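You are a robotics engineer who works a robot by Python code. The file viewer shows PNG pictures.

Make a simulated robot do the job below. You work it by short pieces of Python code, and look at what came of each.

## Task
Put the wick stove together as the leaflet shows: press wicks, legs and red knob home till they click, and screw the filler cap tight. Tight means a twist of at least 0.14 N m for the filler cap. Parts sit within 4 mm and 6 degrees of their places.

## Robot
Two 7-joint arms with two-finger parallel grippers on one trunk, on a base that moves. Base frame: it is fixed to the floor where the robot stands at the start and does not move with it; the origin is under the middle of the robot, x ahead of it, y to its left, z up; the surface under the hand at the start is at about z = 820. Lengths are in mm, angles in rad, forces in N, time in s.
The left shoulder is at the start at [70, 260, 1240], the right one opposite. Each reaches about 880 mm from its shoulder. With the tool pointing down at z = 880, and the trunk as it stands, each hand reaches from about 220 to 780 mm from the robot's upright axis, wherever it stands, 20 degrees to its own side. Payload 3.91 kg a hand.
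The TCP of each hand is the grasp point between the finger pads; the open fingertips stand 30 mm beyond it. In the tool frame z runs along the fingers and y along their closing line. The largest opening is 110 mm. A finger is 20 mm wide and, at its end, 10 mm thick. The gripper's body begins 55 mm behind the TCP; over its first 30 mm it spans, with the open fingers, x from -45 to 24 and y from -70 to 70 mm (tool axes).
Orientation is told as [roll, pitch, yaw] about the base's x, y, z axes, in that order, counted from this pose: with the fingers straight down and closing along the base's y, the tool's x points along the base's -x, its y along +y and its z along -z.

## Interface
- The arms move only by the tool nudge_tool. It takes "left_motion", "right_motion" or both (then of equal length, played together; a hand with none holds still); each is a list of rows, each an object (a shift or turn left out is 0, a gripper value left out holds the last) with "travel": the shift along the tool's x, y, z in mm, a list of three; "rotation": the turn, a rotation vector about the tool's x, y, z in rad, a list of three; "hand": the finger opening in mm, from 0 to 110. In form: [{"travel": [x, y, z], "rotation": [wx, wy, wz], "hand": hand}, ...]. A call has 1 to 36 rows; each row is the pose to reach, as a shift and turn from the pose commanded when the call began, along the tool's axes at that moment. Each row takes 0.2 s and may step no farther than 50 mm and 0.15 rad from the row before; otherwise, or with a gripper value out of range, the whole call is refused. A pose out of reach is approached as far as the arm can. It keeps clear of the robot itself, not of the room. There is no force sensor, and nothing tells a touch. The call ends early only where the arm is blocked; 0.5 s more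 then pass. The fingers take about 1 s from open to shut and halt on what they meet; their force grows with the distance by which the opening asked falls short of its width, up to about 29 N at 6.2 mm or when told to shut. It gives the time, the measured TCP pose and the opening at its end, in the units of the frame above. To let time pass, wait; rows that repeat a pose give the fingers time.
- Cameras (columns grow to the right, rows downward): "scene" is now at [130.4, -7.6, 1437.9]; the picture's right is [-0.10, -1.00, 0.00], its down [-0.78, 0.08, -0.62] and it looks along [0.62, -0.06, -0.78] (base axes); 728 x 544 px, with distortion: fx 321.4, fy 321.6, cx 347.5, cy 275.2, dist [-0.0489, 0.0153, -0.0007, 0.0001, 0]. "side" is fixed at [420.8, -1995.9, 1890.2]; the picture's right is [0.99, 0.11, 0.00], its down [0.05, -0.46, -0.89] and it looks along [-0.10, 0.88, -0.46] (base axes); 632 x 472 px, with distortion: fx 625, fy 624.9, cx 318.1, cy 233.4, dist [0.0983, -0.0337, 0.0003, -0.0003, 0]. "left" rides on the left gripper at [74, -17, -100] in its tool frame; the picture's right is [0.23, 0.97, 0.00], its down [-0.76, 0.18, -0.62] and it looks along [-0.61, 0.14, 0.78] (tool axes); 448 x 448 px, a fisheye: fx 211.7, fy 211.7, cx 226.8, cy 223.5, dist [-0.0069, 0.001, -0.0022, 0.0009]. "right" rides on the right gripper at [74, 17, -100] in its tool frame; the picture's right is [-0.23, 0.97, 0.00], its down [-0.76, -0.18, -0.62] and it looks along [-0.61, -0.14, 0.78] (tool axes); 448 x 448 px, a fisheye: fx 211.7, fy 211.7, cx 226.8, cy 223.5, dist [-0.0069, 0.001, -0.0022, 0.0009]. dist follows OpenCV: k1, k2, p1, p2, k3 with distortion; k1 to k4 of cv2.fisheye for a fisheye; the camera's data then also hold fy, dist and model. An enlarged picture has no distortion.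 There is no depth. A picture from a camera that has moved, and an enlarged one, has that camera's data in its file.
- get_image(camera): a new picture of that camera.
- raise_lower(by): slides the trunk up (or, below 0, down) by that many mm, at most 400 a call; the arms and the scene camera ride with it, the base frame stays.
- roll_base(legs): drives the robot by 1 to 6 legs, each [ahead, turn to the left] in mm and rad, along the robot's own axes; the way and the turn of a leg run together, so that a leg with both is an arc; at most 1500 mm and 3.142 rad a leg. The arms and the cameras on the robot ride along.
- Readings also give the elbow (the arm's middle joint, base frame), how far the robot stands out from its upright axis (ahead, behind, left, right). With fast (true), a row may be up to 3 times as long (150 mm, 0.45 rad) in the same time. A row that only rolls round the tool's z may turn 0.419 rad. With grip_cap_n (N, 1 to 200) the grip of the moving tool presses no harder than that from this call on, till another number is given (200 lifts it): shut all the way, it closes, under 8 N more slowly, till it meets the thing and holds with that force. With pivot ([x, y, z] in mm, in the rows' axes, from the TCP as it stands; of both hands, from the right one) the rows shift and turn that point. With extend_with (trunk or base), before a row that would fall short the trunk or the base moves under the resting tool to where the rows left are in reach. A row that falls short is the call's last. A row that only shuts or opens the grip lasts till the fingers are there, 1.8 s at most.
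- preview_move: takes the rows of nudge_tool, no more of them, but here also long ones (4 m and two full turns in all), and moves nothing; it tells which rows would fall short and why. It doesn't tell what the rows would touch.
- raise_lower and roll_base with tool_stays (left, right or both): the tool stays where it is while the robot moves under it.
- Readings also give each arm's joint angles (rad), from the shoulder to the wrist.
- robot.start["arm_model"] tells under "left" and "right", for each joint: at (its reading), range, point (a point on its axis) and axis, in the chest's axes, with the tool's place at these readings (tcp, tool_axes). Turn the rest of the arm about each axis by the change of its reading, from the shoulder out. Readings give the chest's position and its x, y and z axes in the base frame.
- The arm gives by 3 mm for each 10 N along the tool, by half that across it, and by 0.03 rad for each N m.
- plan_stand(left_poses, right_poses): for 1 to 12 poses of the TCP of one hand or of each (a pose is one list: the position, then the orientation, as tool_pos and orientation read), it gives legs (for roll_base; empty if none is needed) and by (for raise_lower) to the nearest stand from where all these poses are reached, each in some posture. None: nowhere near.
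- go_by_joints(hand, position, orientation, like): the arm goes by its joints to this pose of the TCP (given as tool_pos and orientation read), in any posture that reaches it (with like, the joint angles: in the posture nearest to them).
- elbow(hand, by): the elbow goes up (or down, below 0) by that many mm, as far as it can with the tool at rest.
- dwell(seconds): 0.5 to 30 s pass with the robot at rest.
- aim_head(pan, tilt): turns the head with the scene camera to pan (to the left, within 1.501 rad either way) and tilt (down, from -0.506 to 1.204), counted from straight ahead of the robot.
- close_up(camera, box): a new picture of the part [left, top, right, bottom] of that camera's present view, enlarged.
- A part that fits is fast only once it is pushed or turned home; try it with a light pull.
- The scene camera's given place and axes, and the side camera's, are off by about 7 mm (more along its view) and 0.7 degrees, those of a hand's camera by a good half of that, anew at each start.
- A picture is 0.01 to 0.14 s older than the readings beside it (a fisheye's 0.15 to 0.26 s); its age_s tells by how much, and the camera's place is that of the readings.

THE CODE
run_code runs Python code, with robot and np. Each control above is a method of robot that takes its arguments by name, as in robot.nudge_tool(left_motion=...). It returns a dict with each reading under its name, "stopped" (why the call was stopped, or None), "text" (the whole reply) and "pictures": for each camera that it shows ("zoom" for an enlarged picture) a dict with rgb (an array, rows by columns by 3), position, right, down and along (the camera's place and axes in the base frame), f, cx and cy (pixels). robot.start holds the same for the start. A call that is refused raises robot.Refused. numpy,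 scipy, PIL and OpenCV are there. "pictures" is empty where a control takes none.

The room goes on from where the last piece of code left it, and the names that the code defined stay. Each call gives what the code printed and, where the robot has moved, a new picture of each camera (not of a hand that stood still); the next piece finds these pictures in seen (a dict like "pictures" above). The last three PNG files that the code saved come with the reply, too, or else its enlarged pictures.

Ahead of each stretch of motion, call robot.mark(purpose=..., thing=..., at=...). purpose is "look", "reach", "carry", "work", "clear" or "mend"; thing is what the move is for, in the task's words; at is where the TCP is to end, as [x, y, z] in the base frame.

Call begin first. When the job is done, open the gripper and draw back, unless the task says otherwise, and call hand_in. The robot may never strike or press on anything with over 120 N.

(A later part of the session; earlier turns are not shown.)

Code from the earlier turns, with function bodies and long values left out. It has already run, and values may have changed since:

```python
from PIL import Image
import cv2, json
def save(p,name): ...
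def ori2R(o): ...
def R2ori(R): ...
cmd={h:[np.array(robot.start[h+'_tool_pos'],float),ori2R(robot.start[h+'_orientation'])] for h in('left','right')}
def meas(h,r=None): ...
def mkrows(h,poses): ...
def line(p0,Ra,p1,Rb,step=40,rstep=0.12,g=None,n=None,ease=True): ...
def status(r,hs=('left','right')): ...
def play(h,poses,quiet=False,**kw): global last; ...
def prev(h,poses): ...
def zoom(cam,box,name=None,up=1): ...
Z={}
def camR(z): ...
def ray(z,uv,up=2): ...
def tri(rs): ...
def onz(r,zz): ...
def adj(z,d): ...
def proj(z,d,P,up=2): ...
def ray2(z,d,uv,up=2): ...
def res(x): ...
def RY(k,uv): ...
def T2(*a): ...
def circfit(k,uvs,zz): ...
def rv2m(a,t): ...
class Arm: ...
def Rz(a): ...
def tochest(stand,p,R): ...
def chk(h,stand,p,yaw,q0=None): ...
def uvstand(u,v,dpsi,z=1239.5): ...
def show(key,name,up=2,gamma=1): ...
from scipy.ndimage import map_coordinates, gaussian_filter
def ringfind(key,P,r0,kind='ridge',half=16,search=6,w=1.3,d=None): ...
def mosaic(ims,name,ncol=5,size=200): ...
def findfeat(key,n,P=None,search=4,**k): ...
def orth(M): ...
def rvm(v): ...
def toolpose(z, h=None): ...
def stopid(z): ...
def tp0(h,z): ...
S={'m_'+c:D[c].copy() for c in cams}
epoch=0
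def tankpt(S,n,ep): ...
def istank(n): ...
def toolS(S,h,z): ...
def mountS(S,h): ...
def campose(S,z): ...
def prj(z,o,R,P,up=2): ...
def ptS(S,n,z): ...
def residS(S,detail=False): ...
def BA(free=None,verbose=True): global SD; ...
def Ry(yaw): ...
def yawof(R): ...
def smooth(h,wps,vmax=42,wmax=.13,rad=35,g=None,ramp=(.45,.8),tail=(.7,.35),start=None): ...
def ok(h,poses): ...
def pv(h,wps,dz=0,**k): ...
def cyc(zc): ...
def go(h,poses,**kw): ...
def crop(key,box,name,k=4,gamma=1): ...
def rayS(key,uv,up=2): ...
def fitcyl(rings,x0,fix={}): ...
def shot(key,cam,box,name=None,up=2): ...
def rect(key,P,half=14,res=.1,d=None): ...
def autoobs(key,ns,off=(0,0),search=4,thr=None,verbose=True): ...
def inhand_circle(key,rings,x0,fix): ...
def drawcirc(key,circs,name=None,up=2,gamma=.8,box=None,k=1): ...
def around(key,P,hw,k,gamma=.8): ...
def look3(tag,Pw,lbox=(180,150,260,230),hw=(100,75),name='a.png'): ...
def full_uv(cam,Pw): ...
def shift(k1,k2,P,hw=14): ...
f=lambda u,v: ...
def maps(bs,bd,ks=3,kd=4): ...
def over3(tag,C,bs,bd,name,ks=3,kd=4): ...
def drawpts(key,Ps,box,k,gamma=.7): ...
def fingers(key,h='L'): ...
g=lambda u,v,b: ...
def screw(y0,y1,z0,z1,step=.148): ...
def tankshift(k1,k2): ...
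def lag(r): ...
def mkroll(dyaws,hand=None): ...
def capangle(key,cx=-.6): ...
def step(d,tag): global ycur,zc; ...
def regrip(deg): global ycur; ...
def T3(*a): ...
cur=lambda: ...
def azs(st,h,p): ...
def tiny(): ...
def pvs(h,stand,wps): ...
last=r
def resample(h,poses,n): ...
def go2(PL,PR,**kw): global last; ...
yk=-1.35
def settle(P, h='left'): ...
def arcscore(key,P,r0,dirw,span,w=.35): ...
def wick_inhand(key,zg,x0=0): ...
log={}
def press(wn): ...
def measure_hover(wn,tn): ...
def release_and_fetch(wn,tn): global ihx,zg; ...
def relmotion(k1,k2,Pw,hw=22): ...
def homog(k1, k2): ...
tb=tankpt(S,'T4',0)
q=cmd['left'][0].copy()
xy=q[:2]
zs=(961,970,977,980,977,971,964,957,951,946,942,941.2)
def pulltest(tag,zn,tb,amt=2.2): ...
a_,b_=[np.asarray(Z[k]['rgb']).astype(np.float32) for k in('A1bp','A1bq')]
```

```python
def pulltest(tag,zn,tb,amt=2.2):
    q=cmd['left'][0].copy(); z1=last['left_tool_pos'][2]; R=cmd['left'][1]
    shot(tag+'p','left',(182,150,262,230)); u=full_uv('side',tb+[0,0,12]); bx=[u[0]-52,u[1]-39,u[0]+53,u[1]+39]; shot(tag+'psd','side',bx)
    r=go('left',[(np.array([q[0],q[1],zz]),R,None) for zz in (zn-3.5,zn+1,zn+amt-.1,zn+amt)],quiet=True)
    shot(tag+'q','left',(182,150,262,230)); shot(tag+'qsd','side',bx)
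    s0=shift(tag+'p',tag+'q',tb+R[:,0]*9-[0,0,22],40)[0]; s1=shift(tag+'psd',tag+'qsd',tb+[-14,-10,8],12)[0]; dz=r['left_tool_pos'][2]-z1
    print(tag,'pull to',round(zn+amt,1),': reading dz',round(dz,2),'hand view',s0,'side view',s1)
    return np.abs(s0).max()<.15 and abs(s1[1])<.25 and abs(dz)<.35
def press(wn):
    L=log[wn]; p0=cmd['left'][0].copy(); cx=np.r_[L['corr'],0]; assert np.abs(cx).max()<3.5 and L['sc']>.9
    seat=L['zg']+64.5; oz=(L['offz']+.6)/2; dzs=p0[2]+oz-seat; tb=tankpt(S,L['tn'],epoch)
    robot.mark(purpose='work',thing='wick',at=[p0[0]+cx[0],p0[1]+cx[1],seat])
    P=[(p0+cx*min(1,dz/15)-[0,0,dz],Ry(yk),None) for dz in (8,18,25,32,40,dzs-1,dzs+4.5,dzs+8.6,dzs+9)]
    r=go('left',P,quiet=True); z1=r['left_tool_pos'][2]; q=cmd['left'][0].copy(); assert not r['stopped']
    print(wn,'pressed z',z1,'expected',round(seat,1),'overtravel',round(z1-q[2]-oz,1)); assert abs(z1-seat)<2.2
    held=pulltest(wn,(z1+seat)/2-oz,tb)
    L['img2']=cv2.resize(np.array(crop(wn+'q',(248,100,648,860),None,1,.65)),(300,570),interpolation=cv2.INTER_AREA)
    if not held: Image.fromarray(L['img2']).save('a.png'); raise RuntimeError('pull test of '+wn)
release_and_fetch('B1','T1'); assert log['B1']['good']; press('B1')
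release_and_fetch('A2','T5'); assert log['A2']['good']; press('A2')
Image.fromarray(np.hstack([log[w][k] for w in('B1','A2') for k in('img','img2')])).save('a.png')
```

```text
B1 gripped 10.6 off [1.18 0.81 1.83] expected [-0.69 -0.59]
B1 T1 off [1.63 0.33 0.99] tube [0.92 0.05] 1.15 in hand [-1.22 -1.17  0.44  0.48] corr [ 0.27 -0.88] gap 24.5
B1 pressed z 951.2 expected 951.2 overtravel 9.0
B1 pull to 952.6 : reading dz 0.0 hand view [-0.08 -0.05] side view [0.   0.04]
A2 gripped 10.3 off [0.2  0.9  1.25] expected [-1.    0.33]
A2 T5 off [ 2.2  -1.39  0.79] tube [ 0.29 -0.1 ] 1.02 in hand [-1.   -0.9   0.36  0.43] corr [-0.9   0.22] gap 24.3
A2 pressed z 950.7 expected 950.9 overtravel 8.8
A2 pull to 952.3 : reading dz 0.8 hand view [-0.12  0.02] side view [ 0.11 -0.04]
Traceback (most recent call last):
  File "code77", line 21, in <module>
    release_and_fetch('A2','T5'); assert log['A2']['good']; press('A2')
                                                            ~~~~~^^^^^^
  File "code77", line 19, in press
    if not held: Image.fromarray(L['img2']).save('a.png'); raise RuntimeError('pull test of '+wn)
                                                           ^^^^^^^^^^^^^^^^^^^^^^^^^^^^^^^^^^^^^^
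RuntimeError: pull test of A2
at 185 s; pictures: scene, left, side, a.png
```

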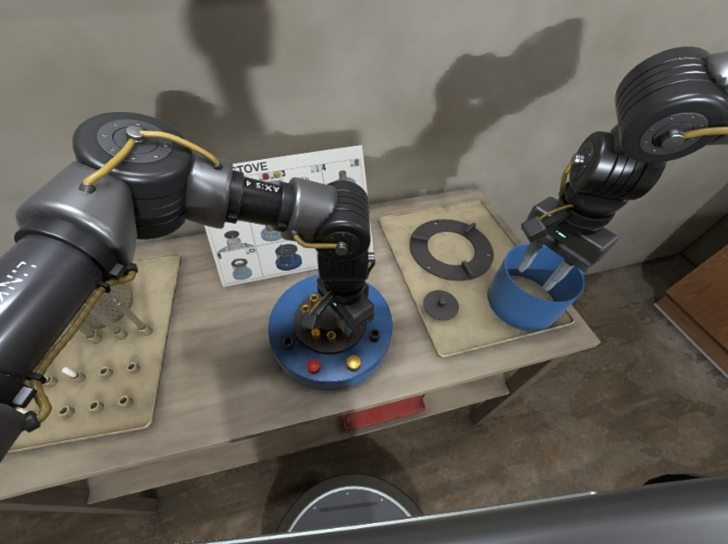

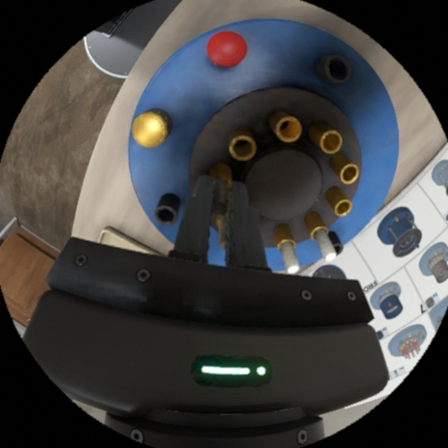

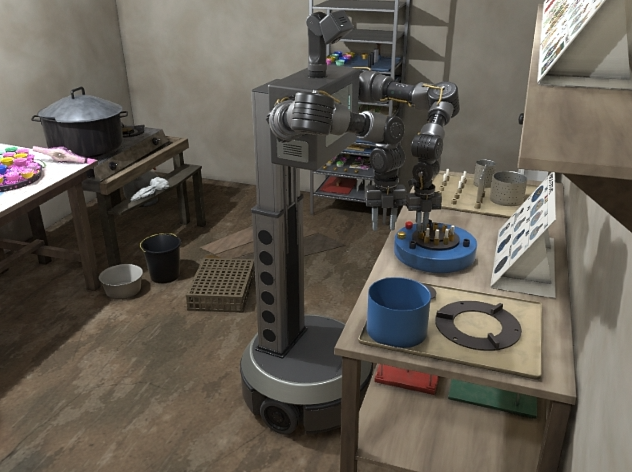

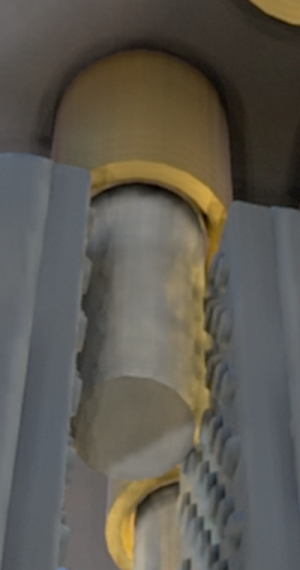

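```python
def recheck(tag,tb):
    global last
    r=robot.dwell(seconds=.5); last=r; R=cmd['left'][1]
    shot(tag+'r','left',(182,150,262,230)); z=Z[tag+'psd']; u=full_uv('side',tb+[0,0,12]); shot(tag+'rsd','side',[u[0]-52,u[1]-39,u[0]+53,u[1]+39])
    s0=shift(tag+'p',tag+'r',tb+R[:,0]*9-[0,0,22],40)[0]; s1=shift(tag+'psd',tag+'rsd',tb+[-14,-10,8],12)[0]
    print(tag,'after dwell',r['left_tool_pos'],cmd['left'][0],'hand view',s0,'side view',s1); return abs(s0[1])<.15 and abs(s1[1])<.25
tb=tankpt(S,'T5',0); print(recheck('A2',tb))
Image.fromarray(np.hstack([np.array(around(k,tb+[0,0,12],75,3)) for k in('A2psd','A2rsd')])).save('a.png')
```

```text
A2 after dwell [561.0, -41.1, 951.7] [558.94 -39.64 952.32] hand view [-0.01 -0.08] side view [ 0.53 -0.63]
False
A2psd box (np.int64(554), np.int64(397), np.int64(704), np.int64(547)) k 3
A2rsd box (np.int64(554), np.int64(397), np.int64(704), np.int64(547)) k 3
at 185 s; pictures: scene, side, a.png
```

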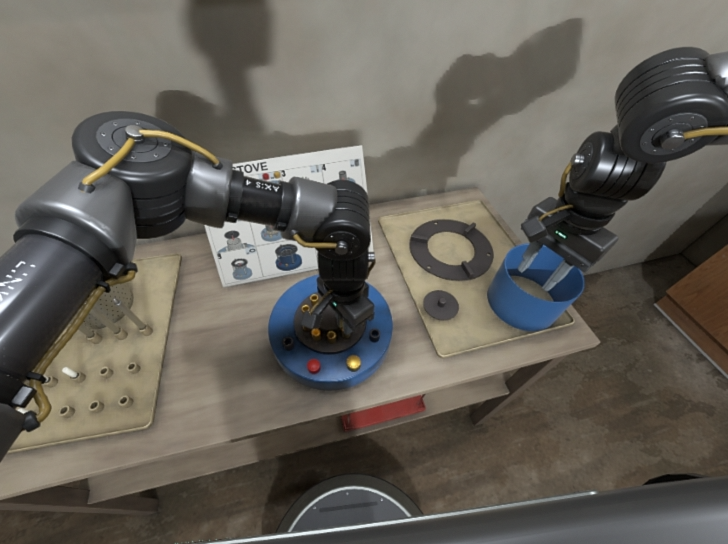

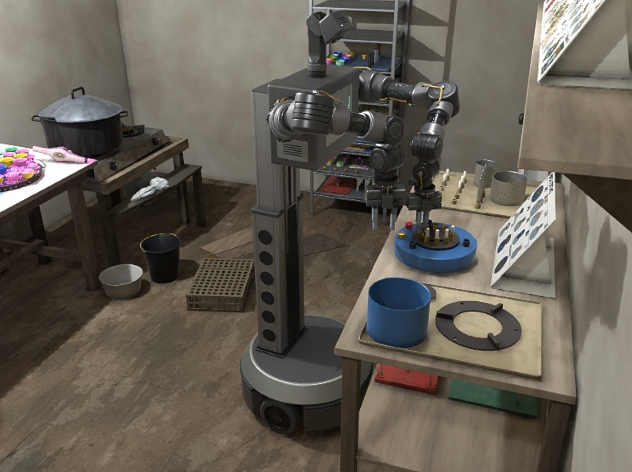

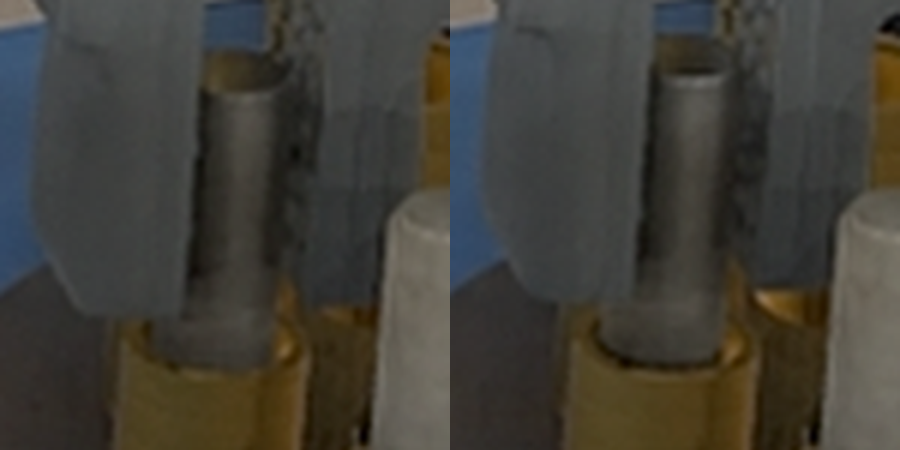

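```python
for a,b in (('k5','k6'),('w0p','w0q'),('B0p','B0q'),('A1p','A1q'),('A1q','A1r'),('A1bp','A1bq'),('B1p','B1q'),('A2p','A2q'),('A2q','A2r')):
    ra,rb=Z[a]['read'],Z[b]['read']; print(a,b,ra['clock'],rb['clock'],ra['left_tool_pos'],rb['left_tool_pos'],ra['left_orientation'],rb['left_orientation'],ra['left_grip_width'],rb['left_grip_width'])
tb=tankpt(S,'T5',0)
u=full_uv('side',tb+[0,0,12]); shot('tops','side',[u[0]-35,u[1]-39,u[0]+70,u[1]+39])
C=[(*tankpt(S,n,0)[:2],888.8+53.3,4.9) for n in('T1','T2','T3','T4','T5')]
drawcirc('tops',C,'a.png',box=(330,330,830,620),k=3)
A=[np.array(crop(k,(230,250,680,760),None,1,.7)) for k in('A2p','A2q','A2r')]; Image.fromarray(np.hstack(A)).save('b.png')
```

```text
k5 k6 30.1 31.2 [521.7, 48.9, 919.3] [521.8, 48.9, 919.3] [0.004, -0.006, -1.601] [0.001, -0.003, -1.601] 25.2 24.9
w0p w0q 131.3 132.2 [611.6, -78.1, 950.6] [611.7, -78.1, 950.6] [0.002, 0.001, -1.342] [0.002, 0.001, -1.344] 10.6 10.6
B0p B0q 142.8 143.7 [643.0, -70.4, 950.7] [643.1, -70.5, 950.7] [0.002, -0.001, -1.342] [0.0, 0.001, -1.342] 10.6 10.6
A1p A1q 155.6 156.7 [580.4, -67.2, 949.9] [579.9, -66.6, 952.3] [0.003, 0.0, -1.342] [0.001, 0.0, -1.344] 10.6 10.6
A1q A1r 156.7 157.5 [579.9, -66.6, 952.3] [579.6, -67.0, 955.1] [0.001, 0.0, -1.344] [0.003, 0.001, -1.344] 10.6 10.6
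A1bp A1bq 159.9 160.8 [580.1, -67.0, 950.1] [580.2, -67.0, 950.1] [0.003, 0.0, -1.342] [0.001, 0.0, -1.344] 10.6 10.6
B1p B1q 171.5 172.4 [664.5, -42.0, 951.2] [664.6, -42.1, 951.2] [0.003, 0.0, -1.342] [0.003, 0.0, -1.342] 10.5 10.5
A2p A2q 183.7 184.8 [560.4, -39.5, 950.7] [561.0, -41.1, 951.5] [0.007, -0.007, -1.344] [0.005, -0.002, -1.342] 10.2 10.2
A2q A2r 184.8 185.3 [561.0, -41.1, 951.5] [561.0, -41.1, 951.7] [0.005, -0.002, -1.342] [0.005, -0.002, -1.342] 10.2 10.2
at 185 s; pictures: a.png, b.png
```

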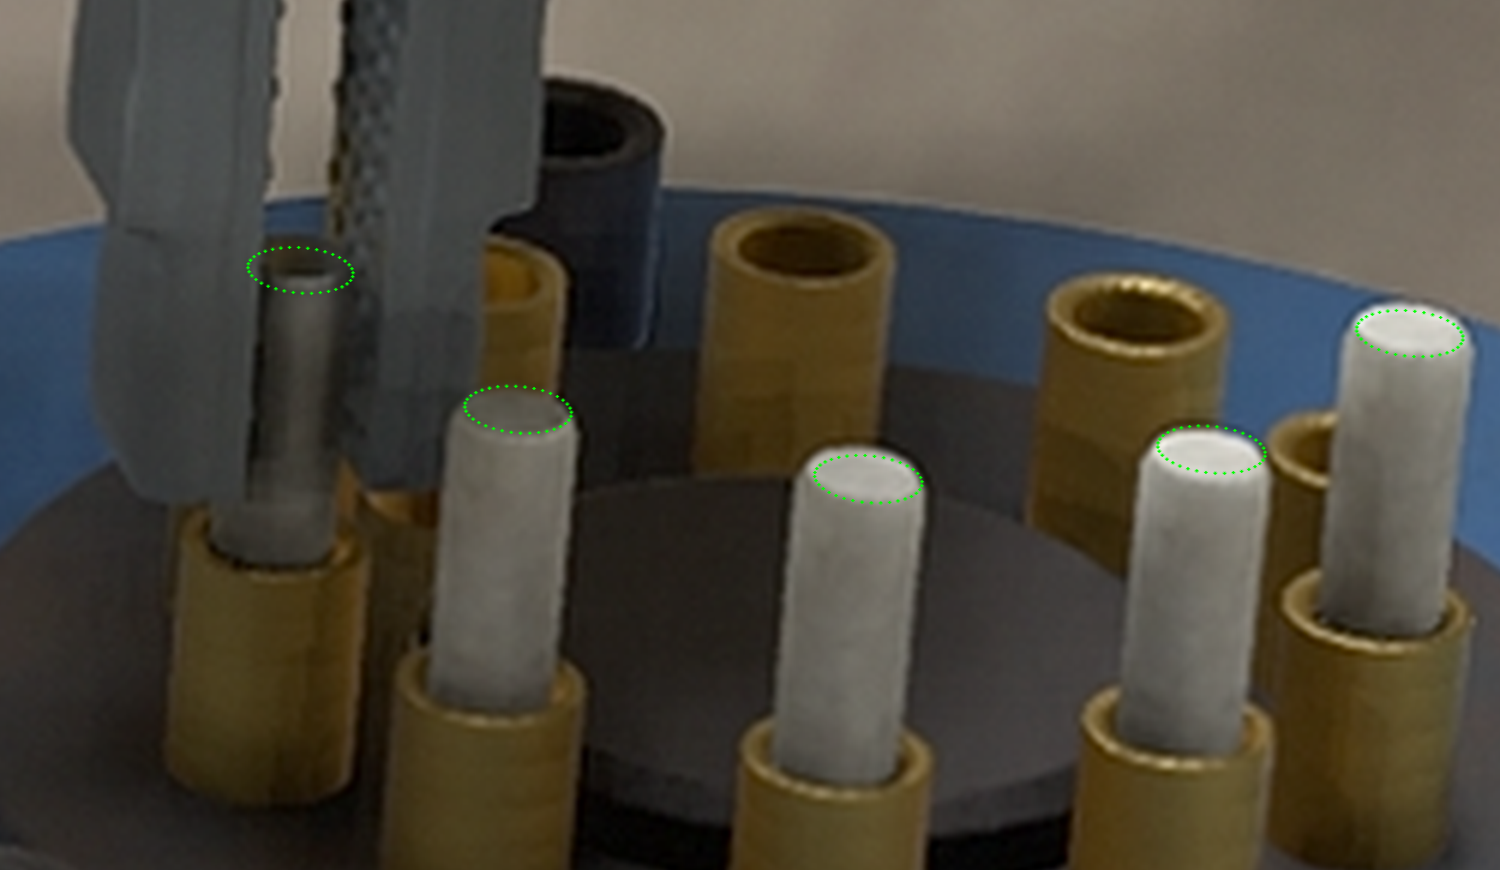

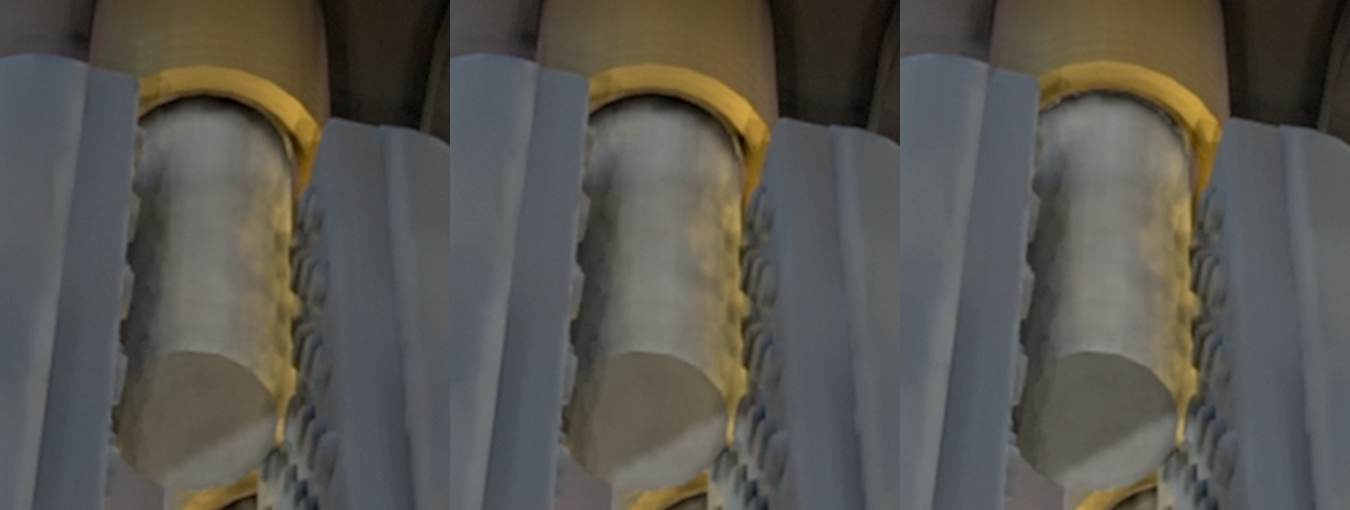

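```python
def topshift(k1,k2,tb):
    return shift(k1,k2,tb+[0,-3,28],13)[0]
q=cmd['left'][0].copy(); xy=q[:2].copy(); Rk=Ry(yk)
robot.mark(purpose='mend',thing='wick',at=[q[0],q[1],951])
zs=(958,968,976,979.5,977,971,964,957,951,945,940,938.4,938.2)
r=go('left',[(np.r_[xy,zz],Rk,None) for zz in zs])
u=full_uv('side',tb+[0,0,12]); bx=[u[0]-52,u[1]-39,u[0]+53,u[1]+39]; shot('e0sd','side',bx); shot('e0','left',(182,150,262,230))
print('vs first press',topshift('A2psd','e0sd',tb),'check of the tool: freed state',topshift('A2psd','A2rsd',tb),'and its lagging picture',topshift('A2psd','A2qsd',tb))
for i,zz in enumerate((951.6,952.6)):
    rows=[944,949.5,zz,zz,zz] if i==0 else [zz,zz,zz]
    r=go('left',[(np.r_[xy,z_],Rk,None) for z_ in rows],quiet=True); shot('e%dsd'%(i+1),'side',bx); shot('e%d'%(i+1),'left',(182,150,262,230))
    s=topshift('e0sd','e%dsd'%(i+1),tb); print(zz,r['clock'],r['left_tool_pos'],r['left_orientation'],s)
    if abs(s[1])>.3: break
Image.fromarray(np.hstack([np.array(around(k,tb+[0,0,12],75,3)) for k in('A2psd','e0sd','e%dsd'%(i+1))])).save('a.png')
```

```text
left pos [560.3, -40.5, 951.1] ori [0.008, -0.004, -1.342] grip 10.3 cmd [558.9 -39.6 938.2] [ 0.    0.   -1.35] q [1.607, -0.134, -2.009, 1.527, -1.129, 0.049, 2.232] elb [611.1, 168.4, 1312.6]
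clock 187.9 stopped None chest [133.2, 143.1, 1314.4]
vs first press [0.14 0.13] check of the tool: freed state [-0.09 -1.18] and its lagging picture [-0.03 -0.39]
951.6 189.0 [560.4, -40.5, 951.1] [0.005, -0.003, -1.342] [-0.04 -0.31]
A2psd box (np.int64(554), np.int64(397), np.int64(704), np.int64(547)) k 3
e0sd box (np.int64(554), np.int64(397), np.int64(704), np.int64(547)) k 3
e1sd box (np.int64(554), np.int64(397), np.int64(704), np.int64(547)) k 3
at 189 s; pictures: scene, side, a.png
```

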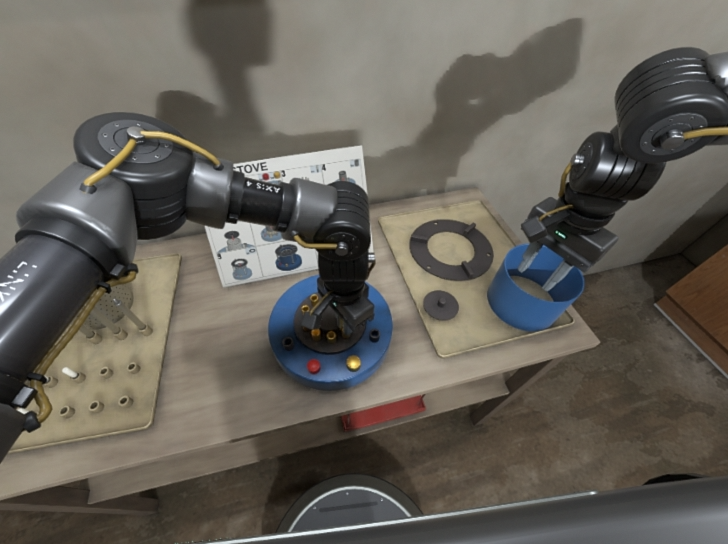

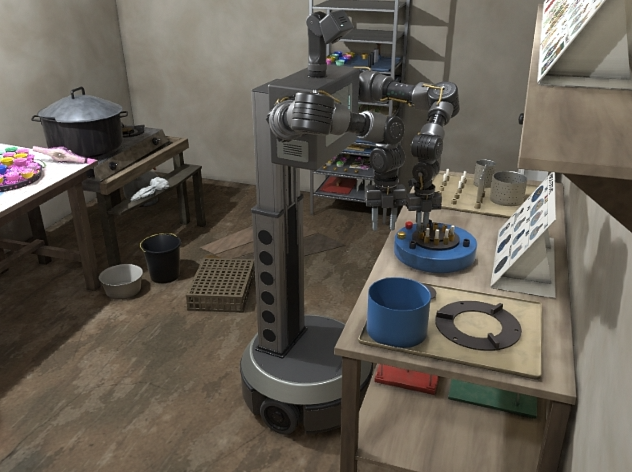

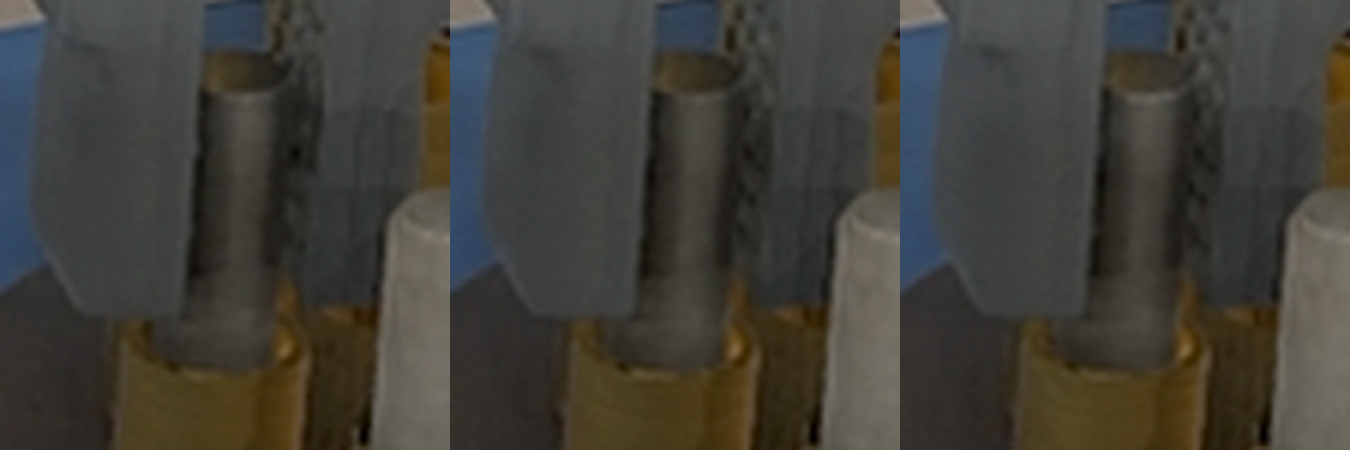

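```python
z0=last['left_tool_pos'][2]
for i,zz in enumerate((952.5,953.2)):
    r=go('left',[(np.r_[xy,zz],Rk,None)]*3,quiet=True); shot('e%dsd'%(i+2),'side',bx); shot('e%d'%(i+2),'left',(182,150,262,230))
    print(zz,r['clock'],r['left_tool_pos'],r['left_orientation'],topshift('e0sd','e%dsd'%(i+2),tb),shift('e0','e%d'%(i+2),tb+Rk[:,0]*9-[0,0,22],40)[0])
    if abs(r['left_tool_pos'][2]-z0)>.25: break
Image.fromarray(np.hstack([np.array(around(k,tb+[0,0,12],75,3)) for k in('e0sd','e%dsd'%(i+2))])).save('a.png')
```

```text
952.5 189.7 [560.6, -39.8, 953.1] [0.003, -0.003, -1.344] [ 0.05 -1.21] [0.12 0.28]
e0sd box (np.int64(554), np.int64(397), np.int64(704), np.int64(547)) k 3
e2sd box (np.int64(554), np.int64(397), np.int64(704), np.int64(547)) k 3
at 190 s; pictures: scene, side, a.png
```

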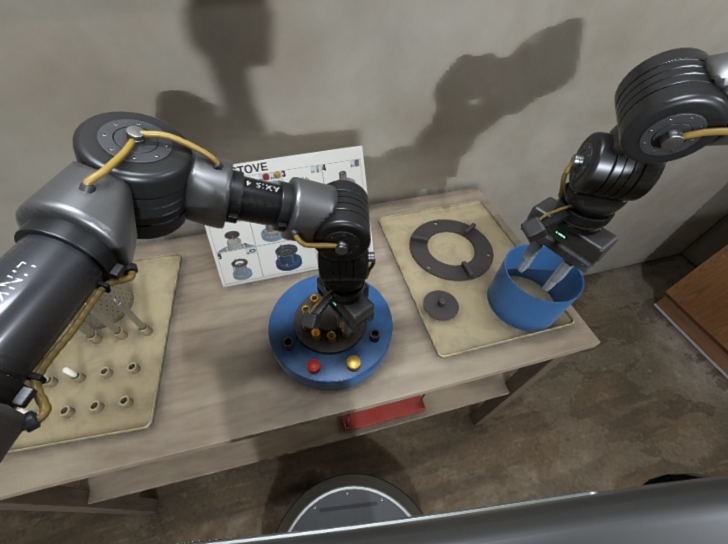

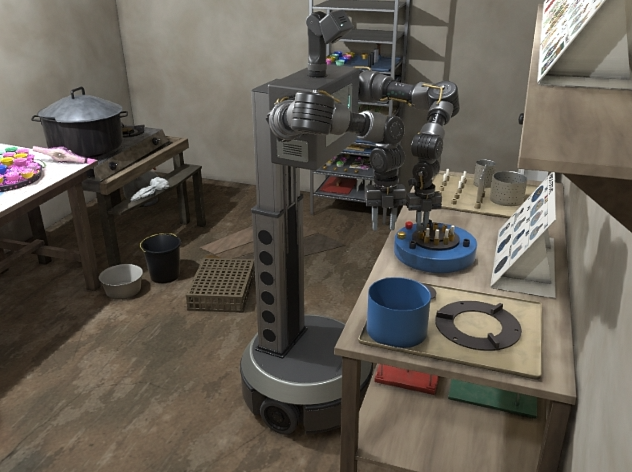

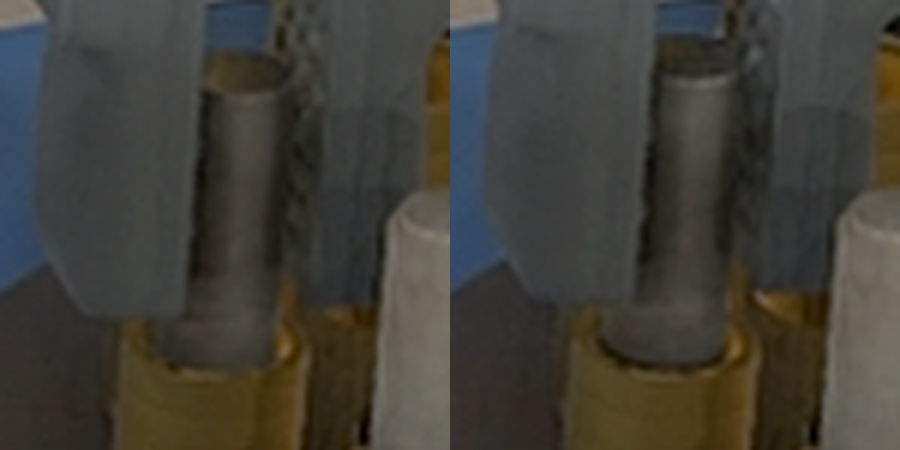

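```python
for i,zz in enumerate((952.5,950.0,951.6)):
    r=go('left',[(np.r_[xy,zz],Rk,None)]*(1 if i==0 else 4),quiet=True) if i else last
    shot('f%dsd'%i,'side',bx); shot('f%d'%i,'left',(182,150,262,230))
    print(zz,r['clock'],r['left_tool_pos'],r['left_orientation'],topshift('e0sd','f%dsd'%i,tb),shift('e0','f%d'%i,tb+Rk[:,0]*9-[0,0,22],40)[0],shift('e0','f%d'%i,tb+[0,0,29],40)[0])
Image.fromarray(np.hstack([np.array(around(k,tb+[0,0,16],60,5))[:,130:470] for k in('e1sd','f0sd','f1sd','f2sd')])).save('a.png')
```

```text
952.5 189.7 [560.6, -39.8, 953.1] [0.003, -0.003, -1.344] [ 0.06 -1.21] [0.11 0.28] [-0.    0.04]
950.0 190.6 [561.0, -41.1, 951.4] [0.005, -0.003, -1.342] [-0.12 -0.24] [0.   0.11] [-0.01  0.01]
951.6 191.5 [561.0, -41.1, 951.4] [0.005, -0.003, -1.342] [-0.11 -0.32] [0.1  0.16] [-0.01  0.03]
e1sd box (np.int64(570), np.int64(400), np.int64(690), np.int64(520)) k 5
f0sd box (np.int64(570), np.int64(400), np.int64(690), np.int64(520)) k 5
f1sd box (np.int64(570), np.int64(400), np.int64(690), np.int64(520)) k 5
f2sd box (np.int64(570), np.int64(400), np.int64(690), np.int64(520)) k 5
at 192 s; pictures: scene, side, a.png
```

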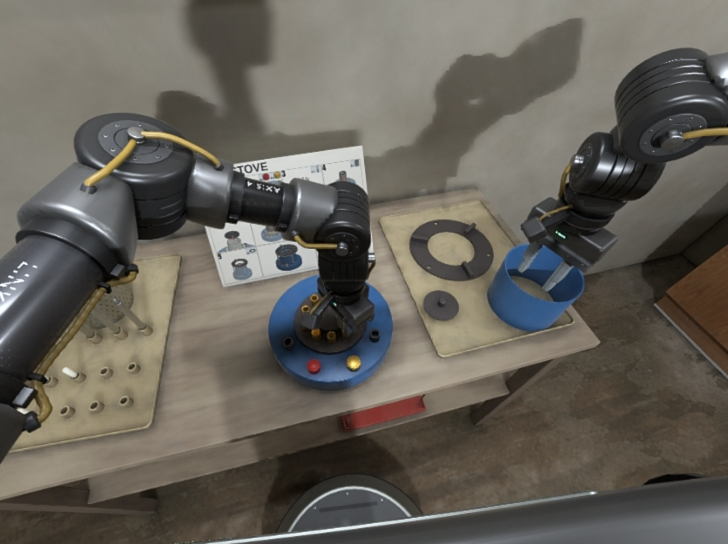

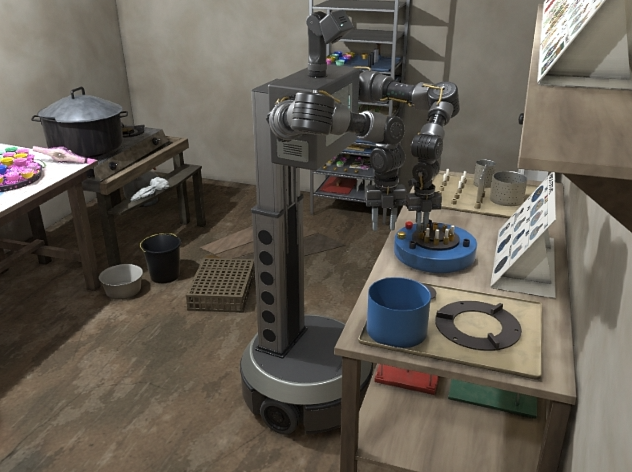

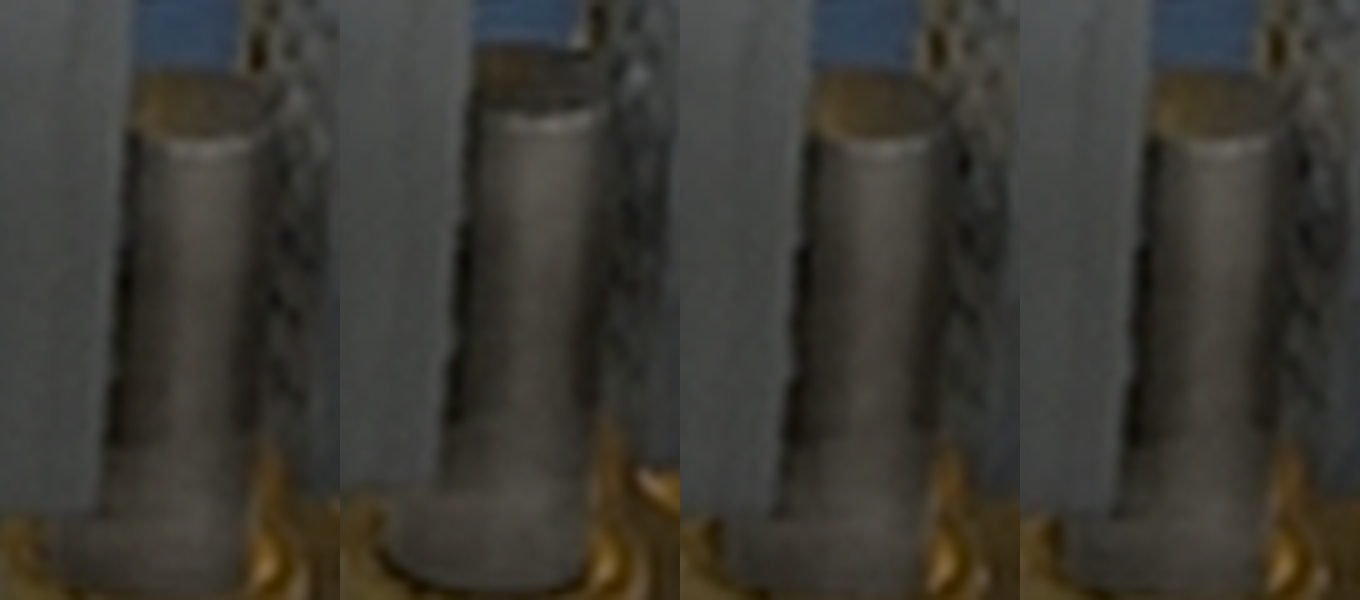

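```python
def topz(key,tb,z0=942.1):
    z=Z[key]; im=np.asarray(z['rgb']).astype(np.float32).mean(2); zs=np.arange(z0-4,z0+7,.05); xs=np.linspace(-1.5,2.5,9)
    P=np.array([[tb[0]+x,tb[1]-5,zz] for zz in zs for x in xs]); uv=prj(z,*campose(S,z),P,1)
    v=map_coordinates(im,[uv[:,1],uv[:,0]],order=3).reshape(len(zs),-1).mean(1); g=np.gradient(gaussian_filter(v,5))
    return round(float(zs[g.argmin()]-z0),2)
print({k:topz(k,tb) for k in('A2psd','A2qsd','A2rsd','e0sd','e1sd','e2sd','f1sd','f2sd')})
for i,zz in enumerate((952.0,952.5,953.4,954.6,953.0,953.9)):
    r=go('left',[(np.r_[xy,zz],Rk,None)]*3,quiet=True); shot('g%dsd'%i,'side',bx)
    print(zz,r['clock'],r['left_tool_pos'],r['left_orientation'],'top',topz('g%dsd'%i,tb))
tiny()
```

```text
{'A2psd': 0.05, 'A2qsd': 0.2, 'A2rsd': 1.75, 'e0sd': 0.05, 'e1sd': 0.05, 'e2sd': 1.55, 'f1sd': 0.05, 'f2sd': 0.05}
952.0 192.2 [561.0, -41.0, 951.4] [0.005, -0.005, -1.342] top 0.1
952.5 192.9 [561.0, -41.0, 951.4] [0.003, -0.005, -1.342] top 0.1
953.4 193.6 [561.1, -39.9, 953.0] [0.005, -0.005, -1.342] top 2.5
954.6 194.3 [560.9, -40.4, 954.8] [0.005, -0.001, -1.342] top 3.75
953.0 195.0 [561.1, -40.3, 953.6] [0.003, -0.003, -1.344] top 3.2
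953.9 195.7 [561.0, -40.4, 953.4] [0.005, -0.001, -1.344] top 2.65
at 196 s; pictures: scene, side, t.png
```

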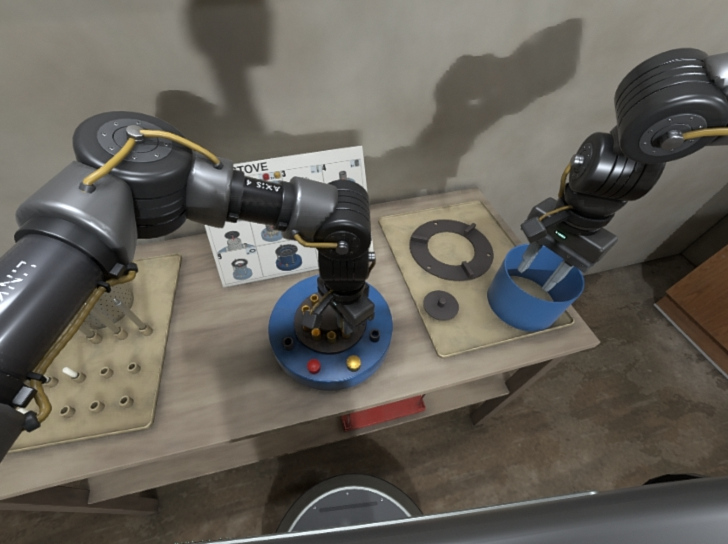

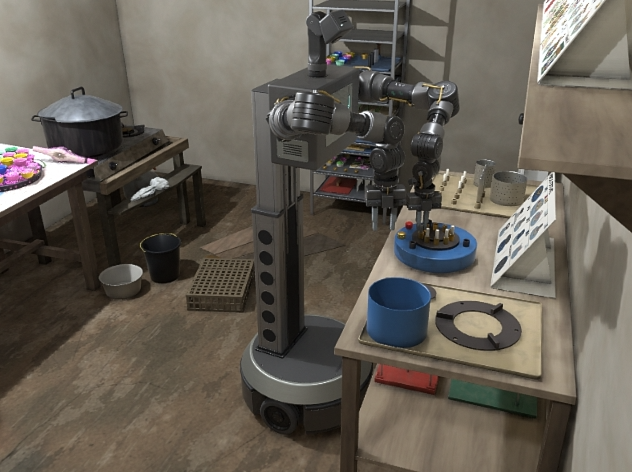

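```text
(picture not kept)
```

```python
zc=cmd['left'][0][2]
r=go('left',[(np.r_[xy,zc],Rk,0),(np.r_[xy,zc+.2],Rk,0),(np.r_[xy,zc+3],Rk,0),(np.r_[xy,zc+8],Rk,0),(np.r_[xy,zc+9],Rk,0)],grip_cap_n=1)
shot('h0sd','side',bx); shot('h0','left',(182,150,262,230))
print('top',topz('h0sd',tb,942.1+11)+11,'hand rise from seat',zc+9-950.87,'wick in hand',shift('e0','h0',tb+[0,0,29],40)[0])
Image.fromarray(np.hstack([np.array(around('h0sd',tb+[0,0,18],75,3)),np.array(crop('h0',(230,290,680,740),None,1,.7))])).save('a.png')
```

```text
left pos [560.8, -39.9, 963.5] ori [0.0, 0.0, -1.345] grip 11.4 cmd [558.9 -39.6 962.9] [ 0.    0.   -1.35] q [1.628, -0.124, -1.983, 1.552, -1.154, 0.066, 2.243] elb [614.4, 169.8, 1324.6]
clock 197.2 stopped None chest [135.3, 141.8, 1314.1]
top 13.6 hand rise from seat 12.029999999999973 wick in hand [ 0.27 -0.39]
h0sd box (np.int64(555), np.int64(378), np.int64(705), np.int64(528)) k 3
at 197 s; pictures: scene, left, side, a.png
```

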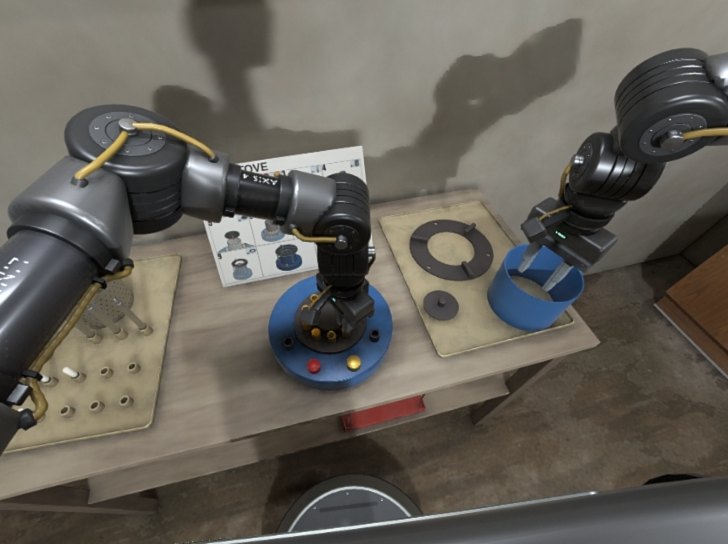

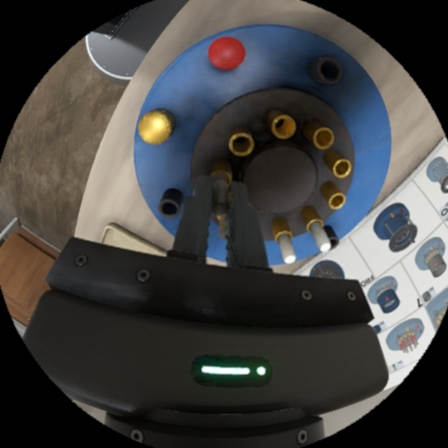

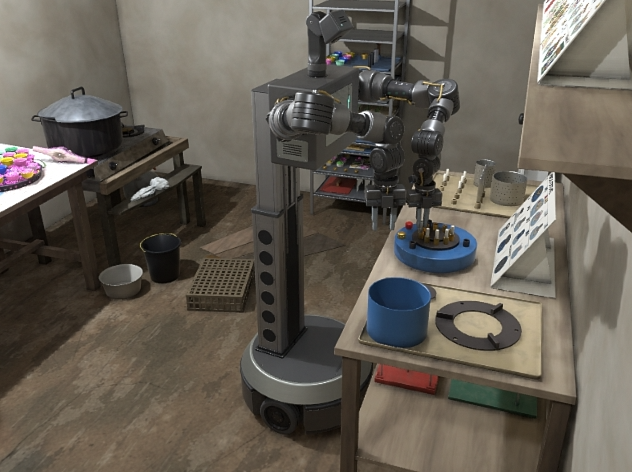

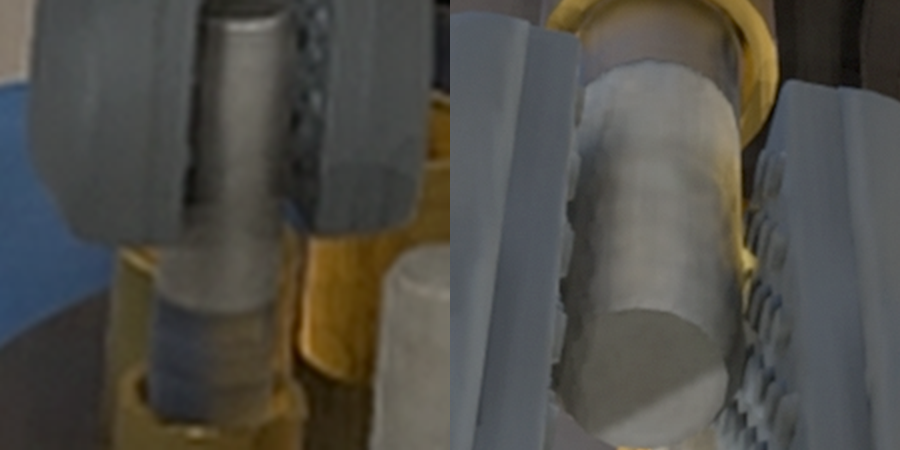

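```python
robot.mark(purpose='mend',thing='wick',at=[xy[0],xy[1],951])
zs=(964,970,976,979.5,977,971,964,957,951,945.5,942,941.7,946,949.8)
r=go('left',[(np.r_[xy,zz],Rk,0) for zz in zs],grip_cap_n=200)
shot('i0sd','side',bx); shot('i0','left',(182,150,262,230)); print('top',topz('i0sd',tb))
robot.mark(purpose='work',thing='wick',at=[xy[0],xy[1],957])
r=go('left',[(np.r_[xy,zz],Rk,0) for zz in (949.9,950.2,952,955,957,957.2)],grip_cap_n=1)
shot('i1sd','side',bx); shot('i1','left',(182,150,262,230)); print('top',topz('i1sd',tb))
Image.fromarray(np.hstack([np.array(around(k,tb+[0,0,18],75,3)) for k in('i0sd','i1sd')]+[np.array(crop('i1',(230,290,680,740),None,1,.7))])).save('a.png')
```

```text
left pos [560.9, -38.8, 951.8] ori [0.005, 0.004, -1.344] grip 10.6 cmd [558.9 -39.6 949.8] [ 0.    0.   -1.35] q [1.602, -0.136, -2.009, 1.525, -1.136, 0.051, 2.232] elb [613.0, 167.3, 1316.3]
clock 200.2 stopped None chest [137.3, 141.4, 1318.3]
top 0.6
left pos [560.0, -40.1, 957.2] ori [0.005, -0.001, -1.342] grip 11.4 cmd [558.9 -39.6 957.2] [ 0.    0.   -1.35] q [1.613, -0.127, -1.998, 1.546, -1.14, 0.047, 2.243] elb [614.8, 168.5, 1319.8]
clock 201.6 stopped None chest [137.5, 141.0, 1318.6]
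top 6.4
i0sd box (np.int64(555), np.int64(378), np.int64(705), np.int64(528)) k 3
i1sd box (np.int64(555), np.int64(378), np.int64(705), np.int64(528)) k 3
at 202 s; pictures: scene, left, side, a.png
```

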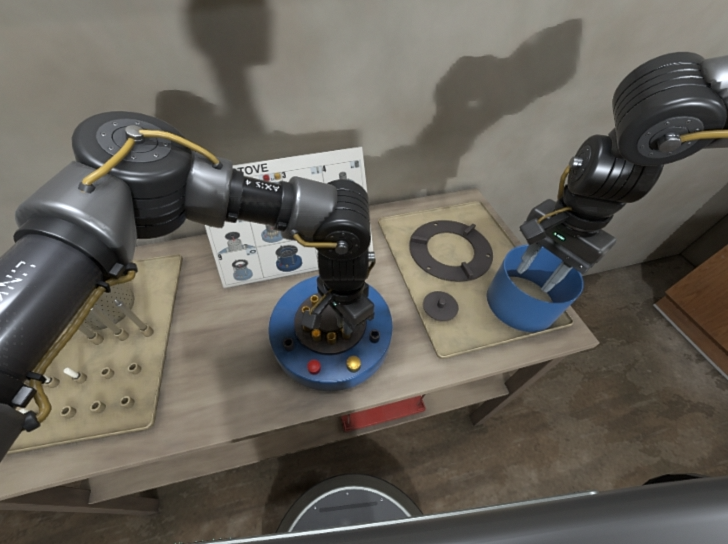

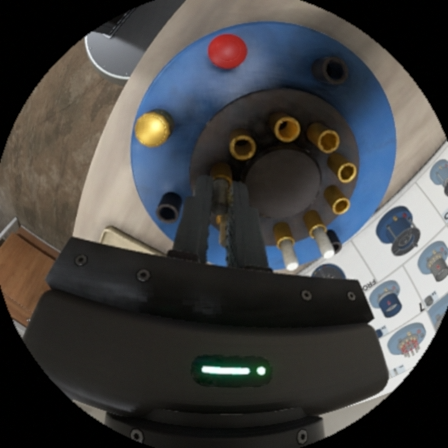

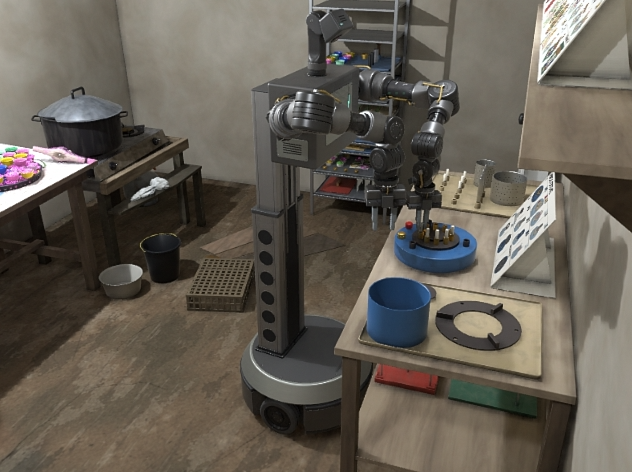

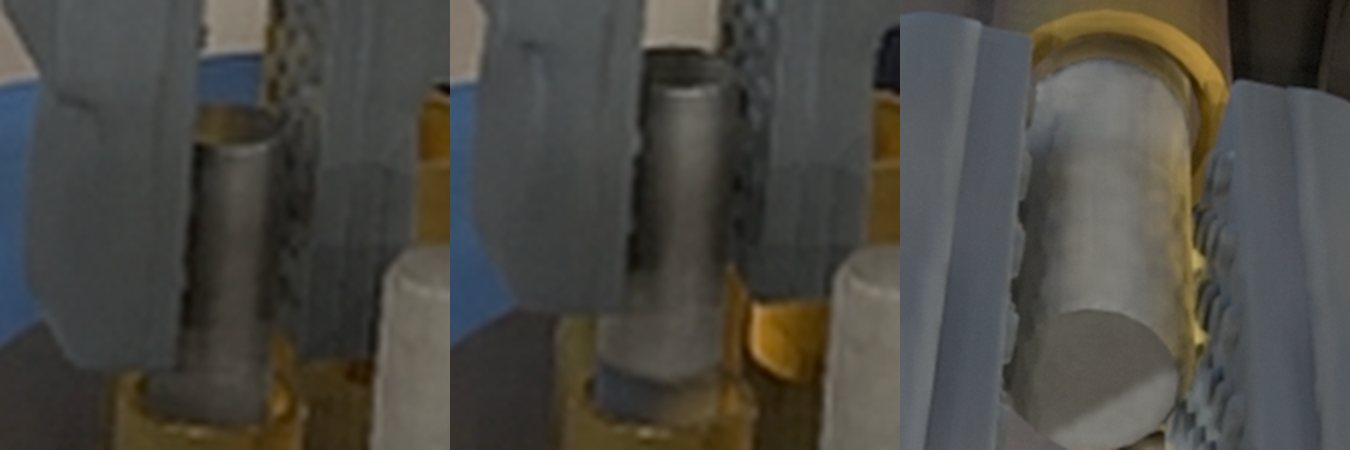

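```python
a=lambda u,v:(148+u,148+v)
print(fitcyl([('zt','ro','w0t',[a(195,235),a(394,232),a(294,136),a(222,167),a(366,165)]),('zi','ri','w0t',[a(223,238),a(366,236),a(294,161),a(245,182),a(345,182)]),('zb','ro','w0t',[a(297,46),a(245,60),a(350,62),a(215,95),a(380,97)]),('zf','ri','w0t',[a(296,207),a(262,197),a(330,197)])],dict(x=612,y=-80,zi=912,zb=888,zf=888,ro=9,ri=6.3),dict(zt=912.6)))
print('plate',fitcyl([('zp','r','sd_tank',[(329,385),(902,415),(640,520),(480,494),(790,497)]),('zp','r','sc_tank',[(384,440),(1059,430),(720,692),(720,186)]),('z0','r','sd_tank',[(640,551),(480,523),(790,528)]),('z0','r','sc_tank',[(720,719)])],dict(x=613,y=-26,zp=888,z0=880,r=78)))
print('tube base',fitcyl([('zb','r','sd_tank',[(622,488),(597,481),(648,482)]),('zb','r','sc_tank',[(945,432),(918,420),(975,420)])],dict(x=612,y=-80,zb=888),dict(r=9)))
for tn in('T1','T2','T3','T4'): print(tn,topz('tops',tankpt(S,tn,0)))
u=full_uv('scene',[915,-200,1000]); print(u)
shot('leaf','scene',[255,150,376,240]); show('leaf','a.png',2)
```

```text
{'x': 612.49, 'y': -80.67, 'zi': 911.88, 'zb': 887.86, 'zf': 889.18, 'ro': 8.91, 'ri': 6.41, 'rms': 0.07}
plate {'x': 612.83, 'y': -26.14, 'zp': 889.82, 'z0': 880.29, 'r': 80.75, 'rms': 0.66}
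tube base {'x': 612.42, 'y': -80.37, 'zb': 889.92, 'rms': 0.18}
T1 5.15
T2 4.15
T3 5.3
T4 -0.0
[343.03 183.45]
at 202 s; pictures: a.png
```

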